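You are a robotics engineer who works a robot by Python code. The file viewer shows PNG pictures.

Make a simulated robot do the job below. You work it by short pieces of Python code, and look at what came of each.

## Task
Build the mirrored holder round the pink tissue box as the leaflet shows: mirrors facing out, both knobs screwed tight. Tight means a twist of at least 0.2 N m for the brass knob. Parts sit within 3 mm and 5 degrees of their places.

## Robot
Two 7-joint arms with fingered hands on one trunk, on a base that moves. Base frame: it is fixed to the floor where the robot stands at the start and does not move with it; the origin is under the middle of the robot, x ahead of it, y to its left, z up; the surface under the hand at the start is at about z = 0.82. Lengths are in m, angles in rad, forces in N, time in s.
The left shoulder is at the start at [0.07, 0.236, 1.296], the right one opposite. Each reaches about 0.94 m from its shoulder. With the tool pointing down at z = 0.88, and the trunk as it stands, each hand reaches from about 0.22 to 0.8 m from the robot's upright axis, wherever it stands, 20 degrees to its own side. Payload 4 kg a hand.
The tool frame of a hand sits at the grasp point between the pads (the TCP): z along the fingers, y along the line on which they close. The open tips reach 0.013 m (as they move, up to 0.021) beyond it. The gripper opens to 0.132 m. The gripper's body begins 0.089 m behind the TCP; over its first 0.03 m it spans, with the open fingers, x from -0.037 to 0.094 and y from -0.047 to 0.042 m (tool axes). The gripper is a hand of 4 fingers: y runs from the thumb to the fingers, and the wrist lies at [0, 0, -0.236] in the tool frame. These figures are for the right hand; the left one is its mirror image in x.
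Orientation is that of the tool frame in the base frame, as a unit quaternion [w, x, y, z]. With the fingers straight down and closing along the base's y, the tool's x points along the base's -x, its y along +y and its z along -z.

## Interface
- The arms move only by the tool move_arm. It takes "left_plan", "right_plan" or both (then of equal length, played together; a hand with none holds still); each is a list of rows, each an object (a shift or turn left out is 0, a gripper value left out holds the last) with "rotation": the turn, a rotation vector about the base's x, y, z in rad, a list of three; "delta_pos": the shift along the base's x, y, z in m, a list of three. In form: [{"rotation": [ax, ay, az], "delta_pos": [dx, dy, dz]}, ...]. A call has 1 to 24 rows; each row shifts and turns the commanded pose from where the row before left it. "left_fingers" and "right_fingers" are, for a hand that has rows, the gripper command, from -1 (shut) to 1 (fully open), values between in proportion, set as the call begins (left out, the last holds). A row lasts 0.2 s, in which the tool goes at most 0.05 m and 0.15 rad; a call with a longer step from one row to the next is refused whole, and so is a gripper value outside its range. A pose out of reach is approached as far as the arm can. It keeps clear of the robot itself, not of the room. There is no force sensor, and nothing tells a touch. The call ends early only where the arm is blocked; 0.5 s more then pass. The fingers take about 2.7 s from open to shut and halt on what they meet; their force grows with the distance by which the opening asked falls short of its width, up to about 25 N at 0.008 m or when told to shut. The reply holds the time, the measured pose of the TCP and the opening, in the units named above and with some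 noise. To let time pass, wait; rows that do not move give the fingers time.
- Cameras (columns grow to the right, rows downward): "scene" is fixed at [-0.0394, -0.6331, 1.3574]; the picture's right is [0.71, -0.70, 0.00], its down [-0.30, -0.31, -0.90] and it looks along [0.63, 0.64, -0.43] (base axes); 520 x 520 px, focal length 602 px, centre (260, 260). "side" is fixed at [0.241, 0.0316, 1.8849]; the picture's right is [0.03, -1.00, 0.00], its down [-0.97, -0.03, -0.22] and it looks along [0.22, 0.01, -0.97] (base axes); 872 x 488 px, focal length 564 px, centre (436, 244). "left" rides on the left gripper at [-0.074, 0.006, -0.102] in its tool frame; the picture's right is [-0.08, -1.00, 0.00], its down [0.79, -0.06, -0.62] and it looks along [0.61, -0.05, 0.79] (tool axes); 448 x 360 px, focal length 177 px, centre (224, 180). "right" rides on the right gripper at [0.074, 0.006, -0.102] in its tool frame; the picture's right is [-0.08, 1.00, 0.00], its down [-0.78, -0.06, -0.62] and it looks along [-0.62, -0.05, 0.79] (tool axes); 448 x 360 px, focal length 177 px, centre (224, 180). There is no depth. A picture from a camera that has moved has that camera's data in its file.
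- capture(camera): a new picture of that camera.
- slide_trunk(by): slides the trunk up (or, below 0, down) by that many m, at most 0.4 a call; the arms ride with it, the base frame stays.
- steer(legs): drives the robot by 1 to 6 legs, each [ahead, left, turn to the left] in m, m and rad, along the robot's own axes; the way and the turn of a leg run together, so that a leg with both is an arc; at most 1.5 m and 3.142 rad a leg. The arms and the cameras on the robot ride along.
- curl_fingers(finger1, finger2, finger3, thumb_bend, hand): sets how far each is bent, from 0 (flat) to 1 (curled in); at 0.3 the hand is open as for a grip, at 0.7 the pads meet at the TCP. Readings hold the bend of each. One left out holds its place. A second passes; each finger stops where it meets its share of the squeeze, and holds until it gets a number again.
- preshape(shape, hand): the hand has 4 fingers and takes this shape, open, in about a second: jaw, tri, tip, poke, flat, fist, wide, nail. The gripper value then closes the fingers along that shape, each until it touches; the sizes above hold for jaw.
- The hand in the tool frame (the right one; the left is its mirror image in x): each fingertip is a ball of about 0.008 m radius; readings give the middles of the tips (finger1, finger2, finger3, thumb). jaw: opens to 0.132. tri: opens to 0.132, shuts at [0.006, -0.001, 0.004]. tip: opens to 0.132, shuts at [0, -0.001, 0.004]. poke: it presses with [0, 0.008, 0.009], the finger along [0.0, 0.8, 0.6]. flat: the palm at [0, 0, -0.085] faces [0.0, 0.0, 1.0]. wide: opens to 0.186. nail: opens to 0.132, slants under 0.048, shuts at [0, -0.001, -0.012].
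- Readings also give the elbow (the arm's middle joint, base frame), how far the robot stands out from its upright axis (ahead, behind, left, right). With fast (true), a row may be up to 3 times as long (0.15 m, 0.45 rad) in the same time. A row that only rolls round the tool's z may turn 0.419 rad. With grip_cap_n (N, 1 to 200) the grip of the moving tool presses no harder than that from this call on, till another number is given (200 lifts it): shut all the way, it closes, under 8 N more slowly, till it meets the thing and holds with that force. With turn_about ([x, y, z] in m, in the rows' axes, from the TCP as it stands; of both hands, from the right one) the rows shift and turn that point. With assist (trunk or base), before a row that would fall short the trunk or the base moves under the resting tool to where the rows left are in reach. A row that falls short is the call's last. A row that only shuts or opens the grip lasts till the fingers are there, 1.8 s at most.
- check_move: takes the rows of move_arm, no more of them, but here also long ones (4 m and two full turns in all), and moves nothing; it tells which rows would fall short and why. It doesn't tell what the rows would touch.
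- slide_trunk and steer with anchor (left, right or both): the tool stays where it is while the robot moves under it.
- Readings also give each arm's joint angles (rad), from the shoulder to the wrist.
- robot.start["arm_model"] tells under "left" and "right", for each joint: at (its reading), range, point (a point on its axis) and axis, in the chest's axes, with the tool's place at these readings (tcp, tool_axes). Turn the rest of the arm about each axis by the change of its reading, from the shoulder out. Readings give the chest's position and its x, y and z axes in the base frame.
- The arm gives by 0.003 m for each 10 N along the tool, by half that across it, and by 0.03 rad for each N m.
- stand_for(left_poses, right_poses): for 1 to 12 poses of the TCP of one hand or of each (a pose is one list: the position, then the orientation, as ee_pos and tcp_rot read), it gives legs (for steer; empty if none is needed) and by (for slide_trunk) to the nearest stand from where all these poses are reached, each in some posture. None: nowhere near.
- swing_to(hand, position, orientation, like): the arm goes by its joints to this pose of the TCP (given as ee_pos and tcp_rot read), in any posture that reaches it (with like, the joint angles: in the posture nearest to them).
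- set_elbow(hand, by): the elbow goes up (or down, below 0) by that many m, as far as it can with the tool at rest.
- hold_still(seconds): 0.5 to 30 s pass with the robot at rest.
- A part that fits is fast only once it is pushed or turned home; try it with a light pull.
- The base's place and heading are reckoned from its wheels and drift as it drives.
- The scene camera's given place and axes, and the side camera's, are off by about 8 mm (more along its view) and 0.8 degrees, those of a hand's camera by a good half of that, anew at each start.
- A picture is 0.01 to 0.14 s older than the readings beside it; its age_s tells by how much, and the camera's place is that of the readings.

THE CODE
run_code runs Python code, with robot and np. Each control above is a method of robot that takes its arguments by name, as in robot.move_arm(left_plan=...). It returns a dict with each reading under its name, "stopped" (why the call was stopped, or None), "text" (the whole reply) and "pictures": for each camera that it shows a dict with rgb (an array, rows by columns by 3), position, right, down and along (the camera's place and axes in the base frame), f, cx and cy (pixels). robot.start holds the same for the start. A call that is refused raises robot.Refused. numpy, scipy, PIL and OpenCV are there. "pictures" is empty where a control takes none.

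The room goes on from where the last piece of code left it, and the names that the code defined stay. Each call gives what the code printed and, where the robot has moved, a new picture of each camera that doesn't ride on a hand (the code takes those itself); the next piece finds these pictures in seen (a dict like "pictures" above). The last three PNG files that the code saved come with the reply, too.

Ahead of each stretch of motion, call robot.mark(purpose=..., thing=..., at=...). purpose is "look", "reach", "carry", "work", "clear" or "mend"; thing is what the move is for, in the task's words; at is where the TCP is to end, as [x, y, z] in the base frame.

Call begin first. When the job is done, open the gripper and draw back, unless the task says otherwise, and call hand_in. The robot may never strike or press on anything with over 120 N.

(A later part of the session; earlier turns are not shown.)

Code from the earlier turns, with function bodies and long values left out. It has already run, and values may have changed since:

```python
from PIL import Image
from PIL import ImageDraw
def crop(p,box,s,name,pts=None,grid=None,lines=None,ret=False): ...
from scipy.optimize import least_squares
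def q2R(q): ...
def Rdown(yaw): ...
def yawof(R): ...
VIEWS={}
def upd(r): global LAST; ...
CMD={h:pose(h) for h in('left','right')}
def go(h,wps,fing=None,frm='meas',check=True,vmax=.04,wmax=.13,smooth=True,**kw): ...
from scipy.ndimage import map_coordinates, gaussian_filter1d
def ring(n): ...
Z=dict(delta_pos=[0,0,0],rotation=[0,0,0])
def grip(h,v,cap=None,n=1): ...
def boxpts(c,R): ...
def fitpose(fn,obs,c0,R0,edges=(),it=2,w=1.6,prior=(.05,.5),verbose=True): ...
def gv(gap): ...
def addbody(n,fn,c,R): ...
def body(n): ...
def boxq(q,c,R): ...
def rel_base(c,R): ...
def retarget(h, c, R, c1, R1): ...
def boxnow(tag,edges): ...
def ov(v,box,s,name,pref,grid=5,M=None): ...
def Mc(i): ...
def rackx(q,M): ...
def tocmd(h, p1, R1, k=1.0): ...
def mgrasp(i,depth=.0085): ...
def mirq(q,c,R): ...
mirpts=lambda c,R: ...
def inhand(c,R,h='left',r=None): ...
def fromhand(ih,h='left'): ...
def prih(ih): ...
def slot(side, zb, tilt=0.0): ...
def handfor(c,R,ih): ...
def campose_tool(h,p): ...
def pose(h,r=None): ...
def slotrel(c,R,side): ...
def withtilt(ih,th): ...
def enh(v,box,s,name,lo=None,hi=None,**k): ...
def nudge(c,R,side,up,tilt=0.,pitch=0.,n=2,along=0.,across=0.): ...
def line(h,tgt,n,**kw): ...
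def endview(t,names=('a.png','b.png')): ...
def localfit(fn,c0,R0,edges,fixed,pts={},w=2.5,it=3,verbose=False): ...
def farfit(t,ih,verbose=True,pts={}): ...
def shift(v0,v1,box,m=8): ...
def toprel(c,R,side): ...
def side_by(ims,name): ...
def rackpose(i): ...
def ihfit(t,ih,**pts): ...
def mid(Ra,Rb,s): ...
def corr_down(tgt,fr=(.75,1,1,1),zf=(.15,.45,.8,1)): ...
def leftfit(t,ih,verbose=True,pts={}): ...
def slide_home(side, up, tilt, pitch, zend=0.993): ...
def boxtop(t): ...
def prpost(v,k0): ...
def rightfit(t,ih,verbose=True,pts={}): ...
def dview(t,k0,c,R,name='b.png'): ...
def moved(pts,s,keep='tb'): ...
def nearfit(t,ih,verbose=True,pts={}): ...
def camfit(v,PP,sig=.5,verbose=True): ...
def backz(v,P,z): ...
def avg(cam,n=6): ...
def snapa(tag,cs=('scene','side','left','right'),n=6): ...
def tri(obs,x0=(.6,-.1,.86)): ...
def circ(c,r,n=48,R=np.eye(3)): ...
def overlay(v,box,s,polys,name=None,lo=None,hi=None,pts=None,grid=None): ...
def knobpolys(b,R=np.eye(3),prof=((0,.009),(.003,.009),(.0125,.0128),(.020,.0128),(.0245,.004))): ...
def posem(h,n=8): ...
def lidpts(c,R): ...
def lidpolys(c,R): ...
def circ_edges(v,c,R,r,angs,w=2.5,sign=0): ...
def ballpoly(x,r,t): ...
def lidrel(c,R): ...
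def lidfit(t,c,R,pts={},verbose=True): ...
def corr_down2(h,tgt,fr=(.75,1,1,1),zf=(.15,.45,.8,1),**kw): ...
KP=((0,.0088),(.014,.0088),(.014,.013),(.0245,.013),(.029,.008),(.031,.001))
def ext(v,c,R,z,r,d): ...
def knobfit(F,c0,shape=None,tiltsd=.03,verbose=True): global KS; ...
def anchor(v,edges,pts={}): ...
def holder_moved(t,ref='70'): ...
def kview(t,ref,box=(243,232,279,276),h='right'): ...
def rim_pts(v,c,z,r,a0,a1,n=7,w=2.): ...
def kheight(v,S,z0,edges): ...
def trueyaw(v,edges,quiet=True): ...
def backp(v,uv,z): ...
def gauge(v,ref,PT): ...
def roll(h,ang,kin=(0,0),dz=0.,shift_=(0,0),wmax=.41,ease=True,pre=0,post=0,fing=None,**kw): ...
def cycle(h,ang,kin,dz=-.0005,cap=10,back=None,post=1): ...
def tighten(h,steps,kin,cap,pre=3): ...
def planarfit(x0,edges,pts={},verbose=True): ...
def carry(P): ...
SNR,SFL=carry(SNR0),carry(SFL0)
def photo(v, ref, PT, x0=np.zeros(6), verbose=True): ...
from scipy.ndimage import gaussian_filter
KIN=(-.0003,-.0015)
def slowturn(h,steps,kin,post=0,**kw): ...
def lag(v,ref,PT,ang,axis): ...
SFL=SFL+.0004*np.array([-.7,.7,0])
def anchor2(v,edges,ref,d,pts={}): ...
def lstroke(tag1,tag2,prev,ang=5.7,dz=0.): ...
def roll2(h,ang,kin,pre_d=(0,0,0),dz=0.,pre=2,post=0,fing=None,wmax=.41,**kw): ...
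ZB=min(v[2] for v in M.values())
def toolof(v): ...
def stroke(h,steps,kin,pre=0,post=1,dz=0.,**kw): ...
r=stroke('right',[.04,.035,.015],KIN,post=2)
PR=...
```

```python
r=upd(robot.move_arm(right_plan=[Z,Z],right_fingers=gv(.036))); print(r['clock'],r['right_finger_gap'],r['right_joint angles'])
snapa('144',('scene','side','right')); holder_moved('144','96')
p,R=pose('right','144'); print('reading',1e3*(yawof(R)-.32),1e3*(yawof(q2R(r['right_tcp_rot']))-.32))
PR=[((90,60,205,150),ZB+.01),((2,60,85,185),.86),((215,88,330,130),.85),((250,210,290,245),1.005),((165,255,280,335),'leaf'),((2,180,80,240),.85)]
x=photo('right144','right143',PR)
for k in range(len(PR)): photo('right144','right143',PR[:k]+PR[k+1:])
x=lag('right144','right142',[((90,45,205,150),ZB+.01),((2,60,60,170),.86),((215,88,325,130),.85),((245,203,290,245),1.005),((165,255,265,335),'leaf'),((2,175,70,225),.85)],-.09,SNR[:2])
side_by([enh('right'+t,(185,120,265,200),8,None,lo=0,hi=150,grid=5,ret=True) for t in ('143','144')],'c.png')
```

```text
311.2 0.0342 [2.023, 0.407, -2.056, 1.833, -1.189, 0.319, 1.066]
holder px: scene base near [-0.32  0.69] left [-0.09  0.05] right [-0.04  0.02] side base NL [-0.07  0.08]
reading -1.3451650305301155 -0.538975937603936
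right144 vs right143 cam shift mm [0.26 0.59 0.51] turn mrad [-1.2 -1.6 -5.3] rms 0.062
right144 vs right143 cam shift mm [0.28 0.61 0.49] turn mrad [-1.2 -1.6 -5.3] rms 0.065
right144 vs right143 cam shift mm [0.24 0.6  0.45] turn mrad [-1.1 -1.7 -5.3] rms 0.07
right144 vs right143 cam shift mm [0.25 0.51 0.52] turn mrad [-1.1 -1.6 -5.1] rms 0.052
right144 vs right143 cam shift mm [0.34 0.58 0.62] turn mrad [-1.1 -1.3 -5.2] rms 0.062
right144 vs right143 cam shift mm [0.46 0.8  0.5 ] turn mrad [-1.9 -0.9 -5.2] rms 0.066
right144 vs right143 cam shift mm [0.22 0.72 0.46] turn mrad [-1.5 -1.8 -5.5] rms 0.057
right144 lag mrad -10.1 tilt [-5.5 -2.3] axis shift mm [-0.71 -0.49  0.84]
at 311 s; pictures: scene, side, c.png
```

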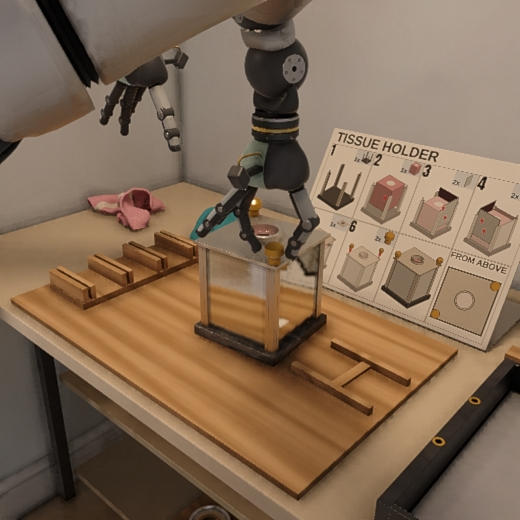

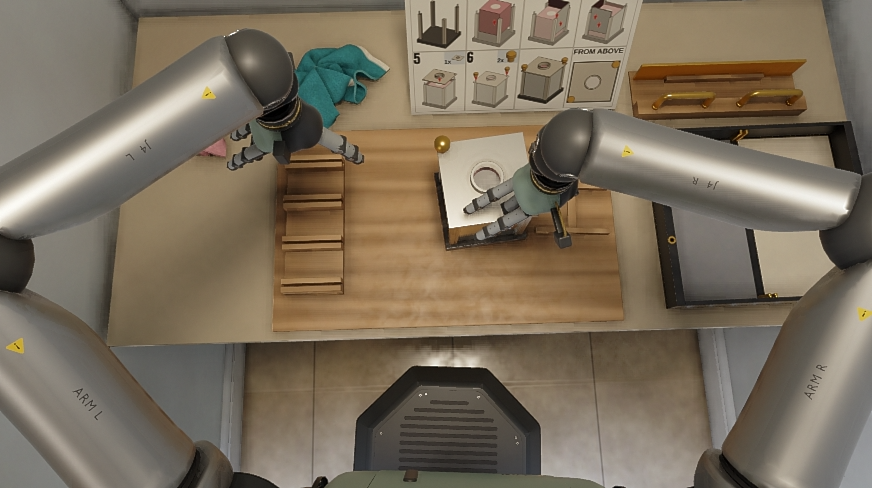

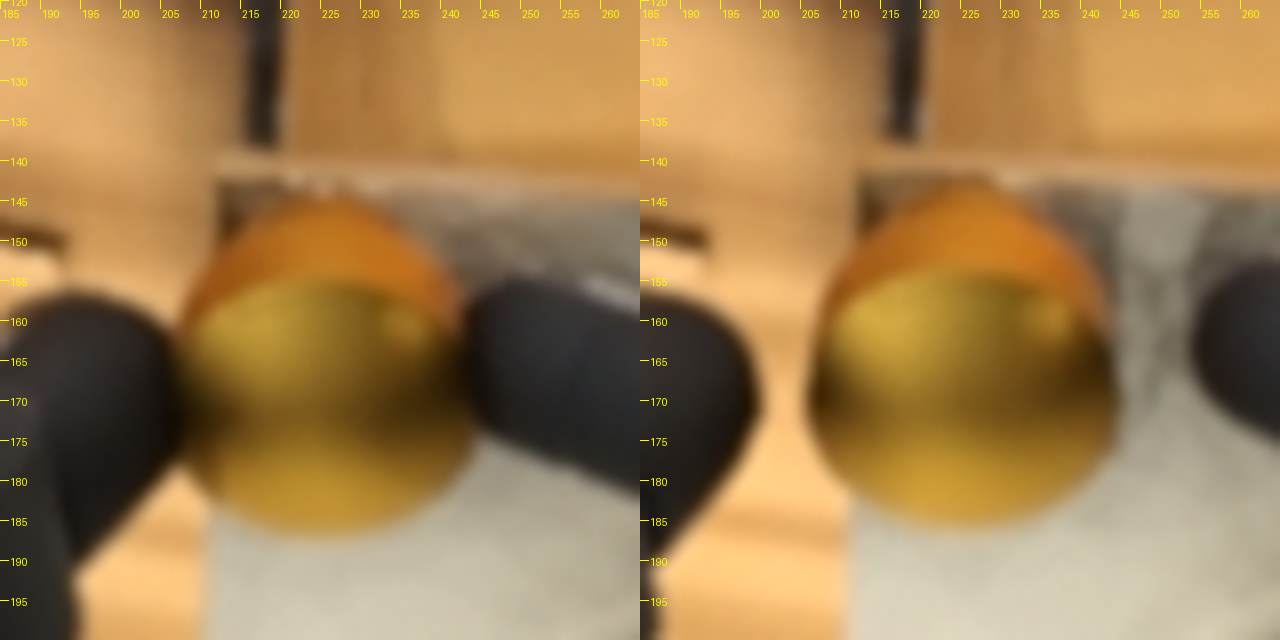

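```python
def outline(v,c,ax,a0=20,a1=160,ch=2):
    im=VIEWS[v][1]['rgb'].astype(float); G=im[...,ch]
    c=np.array(c,float); th=np.radians(np.arange(a0,a1+.1,2.))
    for it in range(2):
        pts=[]
        for t in th:
            d=np.array([np.cos(t)*ax[0],np.sin(t)*ax[1]]); L=np.linalg.norm(d); s=np.arange(-3.5,3.51,.1); P=c+d/L*(L+s[:,None])
            g=map_coordinates(G,[P[:,1]-.5,P[:,0]-.5],order=3); dg=np.gradient(g); k=np.argmax(dg[8:-8])+8; w=np.clip(dg-.5*dg[k],0,None)*(abs(np.arange(len(s))-k)<15)
            pts.append(c+d/L*(L+(w*s).sum()/w.sum()))
        pts=np.array(pts)
        f=lambda x:(np.hypot((pts[:,0]-x[0])/x[2],(pts[:,1]-x[1])/(x[2]*ax[1]/ax[0]))-1)*x[2]
        x=least_squares(f,[c[0],c[1],ax[0]]).x; c=x[:2]; ax=(x[2],x[2]*ax[1]/ax[0])
    return th,f(x),x
W,H=1200,900; im=Image.new('RGB',(W,H),'white'); d=ImageDraw.Draw(im)
vs=['right92','right93','right94','right95','right139','right140','right141','right142','right143','right144']
for i,v in enumerate(vs):
    th,res,x=outline(v,(225,171),(19.3,16),30,140); y0=50+i*85
    d.line([(50+(np.degrees(t)-30)*10,y0-r*120) for t,r in zip(th,res)],fill='black'); d.line([(50,y0),(1150,y0)],fill='gray'); d.text((2,y0),v,fill='red'); print(v,x.round(2),res.std().round(3))
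im.save('a.png')
def hp(v,box,s=10):
    a=VIEWS[v][1]['rgb'].astype(float).mean(2); a=gaussian_filter(a,.8)-gaussian_filter(a,2.5)
    return crop(np.clip(128+a*25,0,255).astype(np.uint8),box,s,None,ret=True).convert('RGB')
side_by([hp(v,(200,140,250,192),7) for v in ('right140','right141','right142','right143')],'b.png')
side_by([hp(v,(202,140,252,192),7) for v in ('left125','left128','left133','left135')],'c.png')
```

```text
right92 [224.73 170.03  20.23] 0.151
right93 [225.41 170.83  19.9 ] 0.15
right94 [225.61 171.06  20.04] 0.087
right95 [225.7  170.75  19.93] 0.108
right139 [224.97 169.12  20.15] 0.141
right140 [225.22 169.79  20.58] 0.16
right141 [225.07 169.71  20.29] 0.122
right142 [225.13 168.72  20.64] 0.087
right143 [225.44 170.44  20.07] 0.128
right144 [225.57 169.28  20.1 ] 0.151
at 311 s; pictures: a.png, b.png, c.png
```

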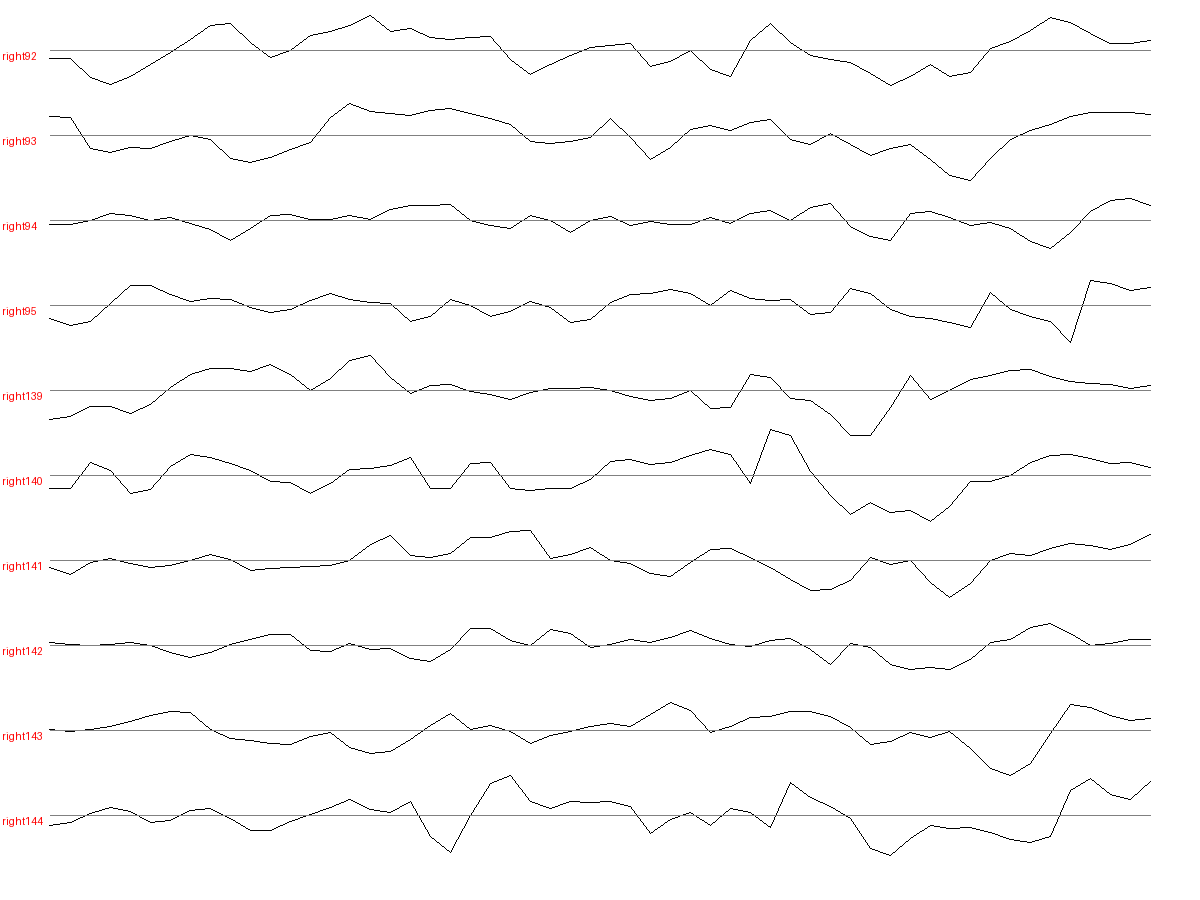

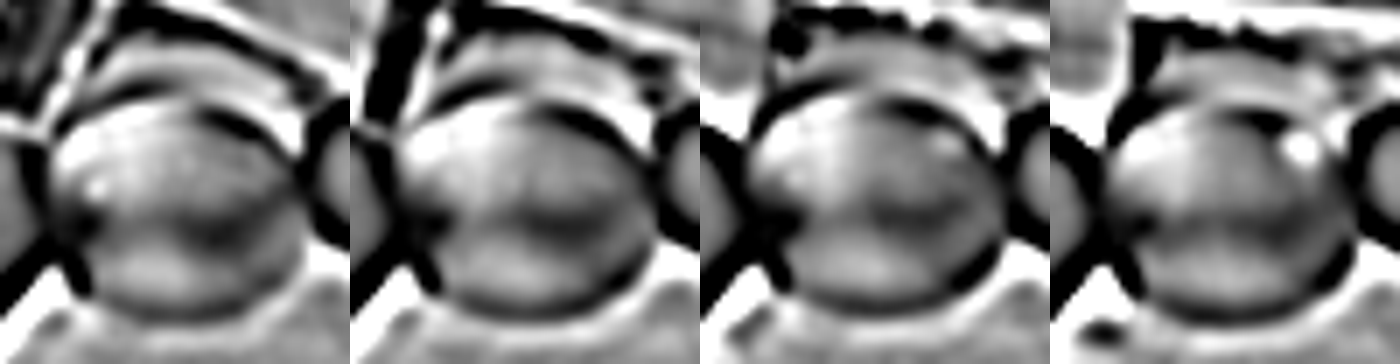

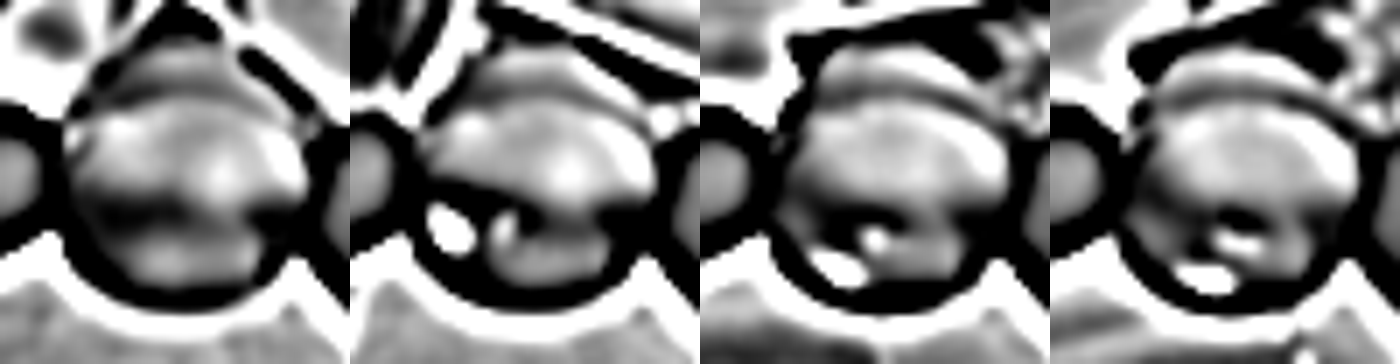

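```python
p0,R0=CMD['right']; tg=np.array([.47,-.33,1.10])
robot.mark(purpose='clear',thing='first brass knob',at=tg.tolist())
r=go('right',[(p0+[0,-.002,.045],R0),([.50,-.18,1.095],Rdown(.25)),(tg,Rdown(.1))],fing=1,frm='cmd')
snapa('145',('scene','side','right','left')); holder_moved('145','96')
kp=knobpolys([SFL[0],SFL[1],.9985],prof=KP)[:1]+knobpolys([SNR[0],SNR[1],.9985],prof=KP)[:1]
overlay('scene145',(170,180,350,380),5.5,kp,'a.png')
side_by([crop(VIEWS['side'+t][1],(420,120,555,260),6,None,ret=True) for t in ('70','145')],'b.png')
crop(VIEWS['side145'][1],(400,0,640,125),5,'c.png')
```

```text
8 rows; err mm [-1.5153 -0.987  -2.8668] mrad [-4.6363 -1.8978  0.0115]
right [ 0.4685 -0.331   1.0971] yaw 0.1 z [ 0.0019 -0.0046 -1.    ] gap 0.1312 q [2.393, 0.946, -2.276, 2.009, -1.382, 0.396, 0.836] t 313.3 stopped None
holder px: scene base near [-0.04  0.09] left [-0.09  0.05] right [-0.03  0.  ] side base NL [-0.07  0.09]
at 313 s; pictures: scene, side, a.png, b.png, c.png
```

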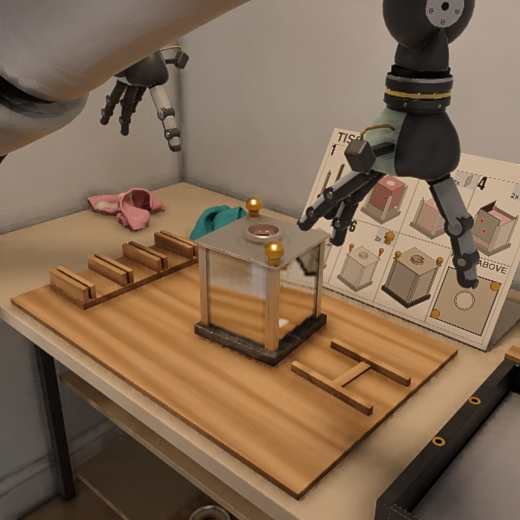

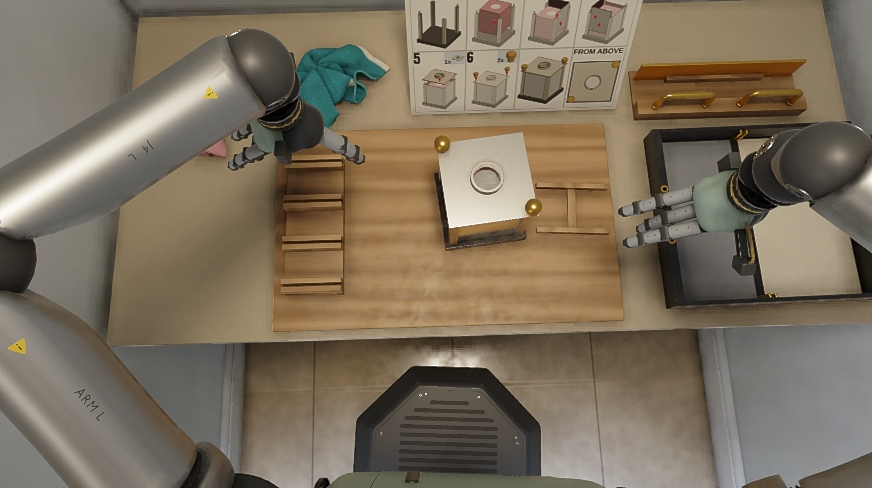

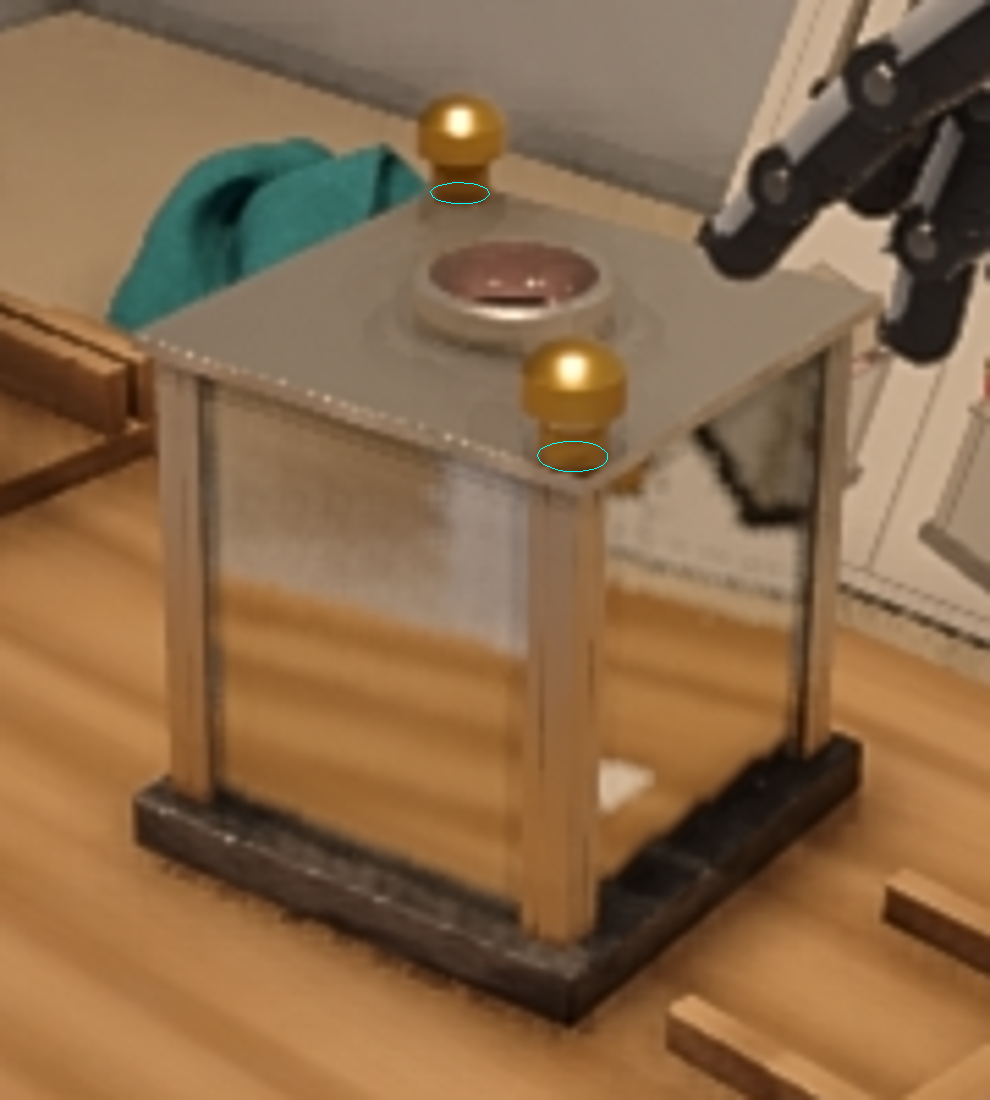

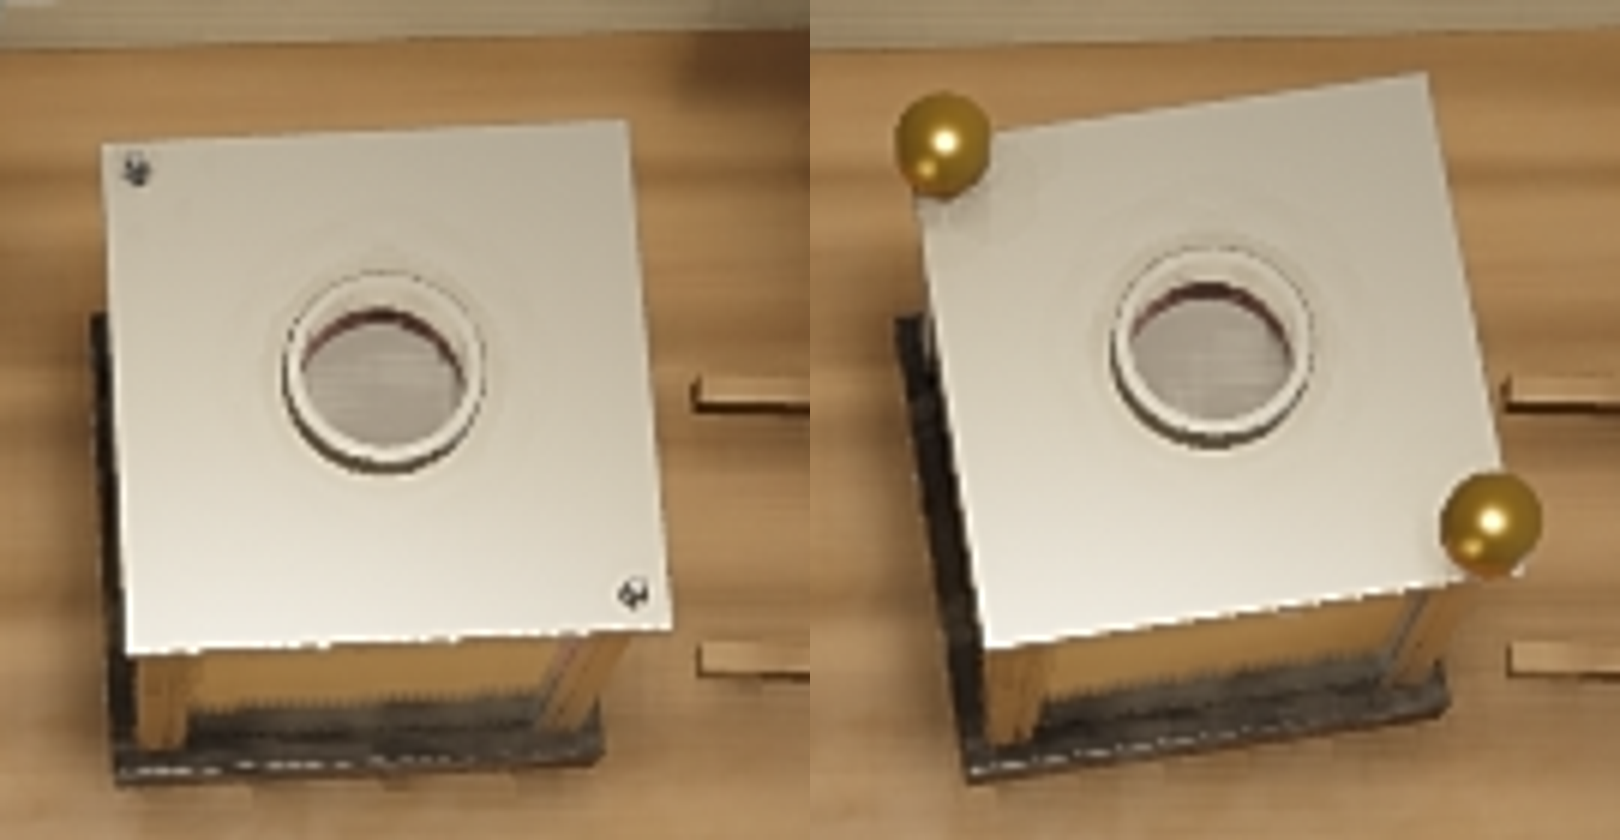

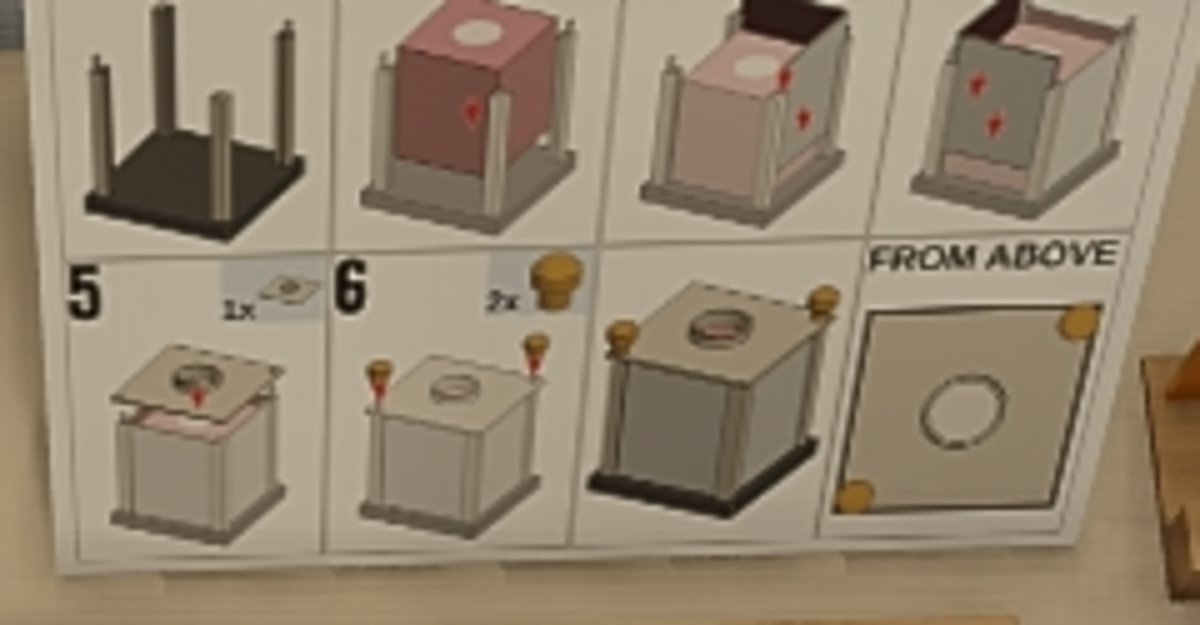

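Request:
hand_in()

```text
Handed in.
```

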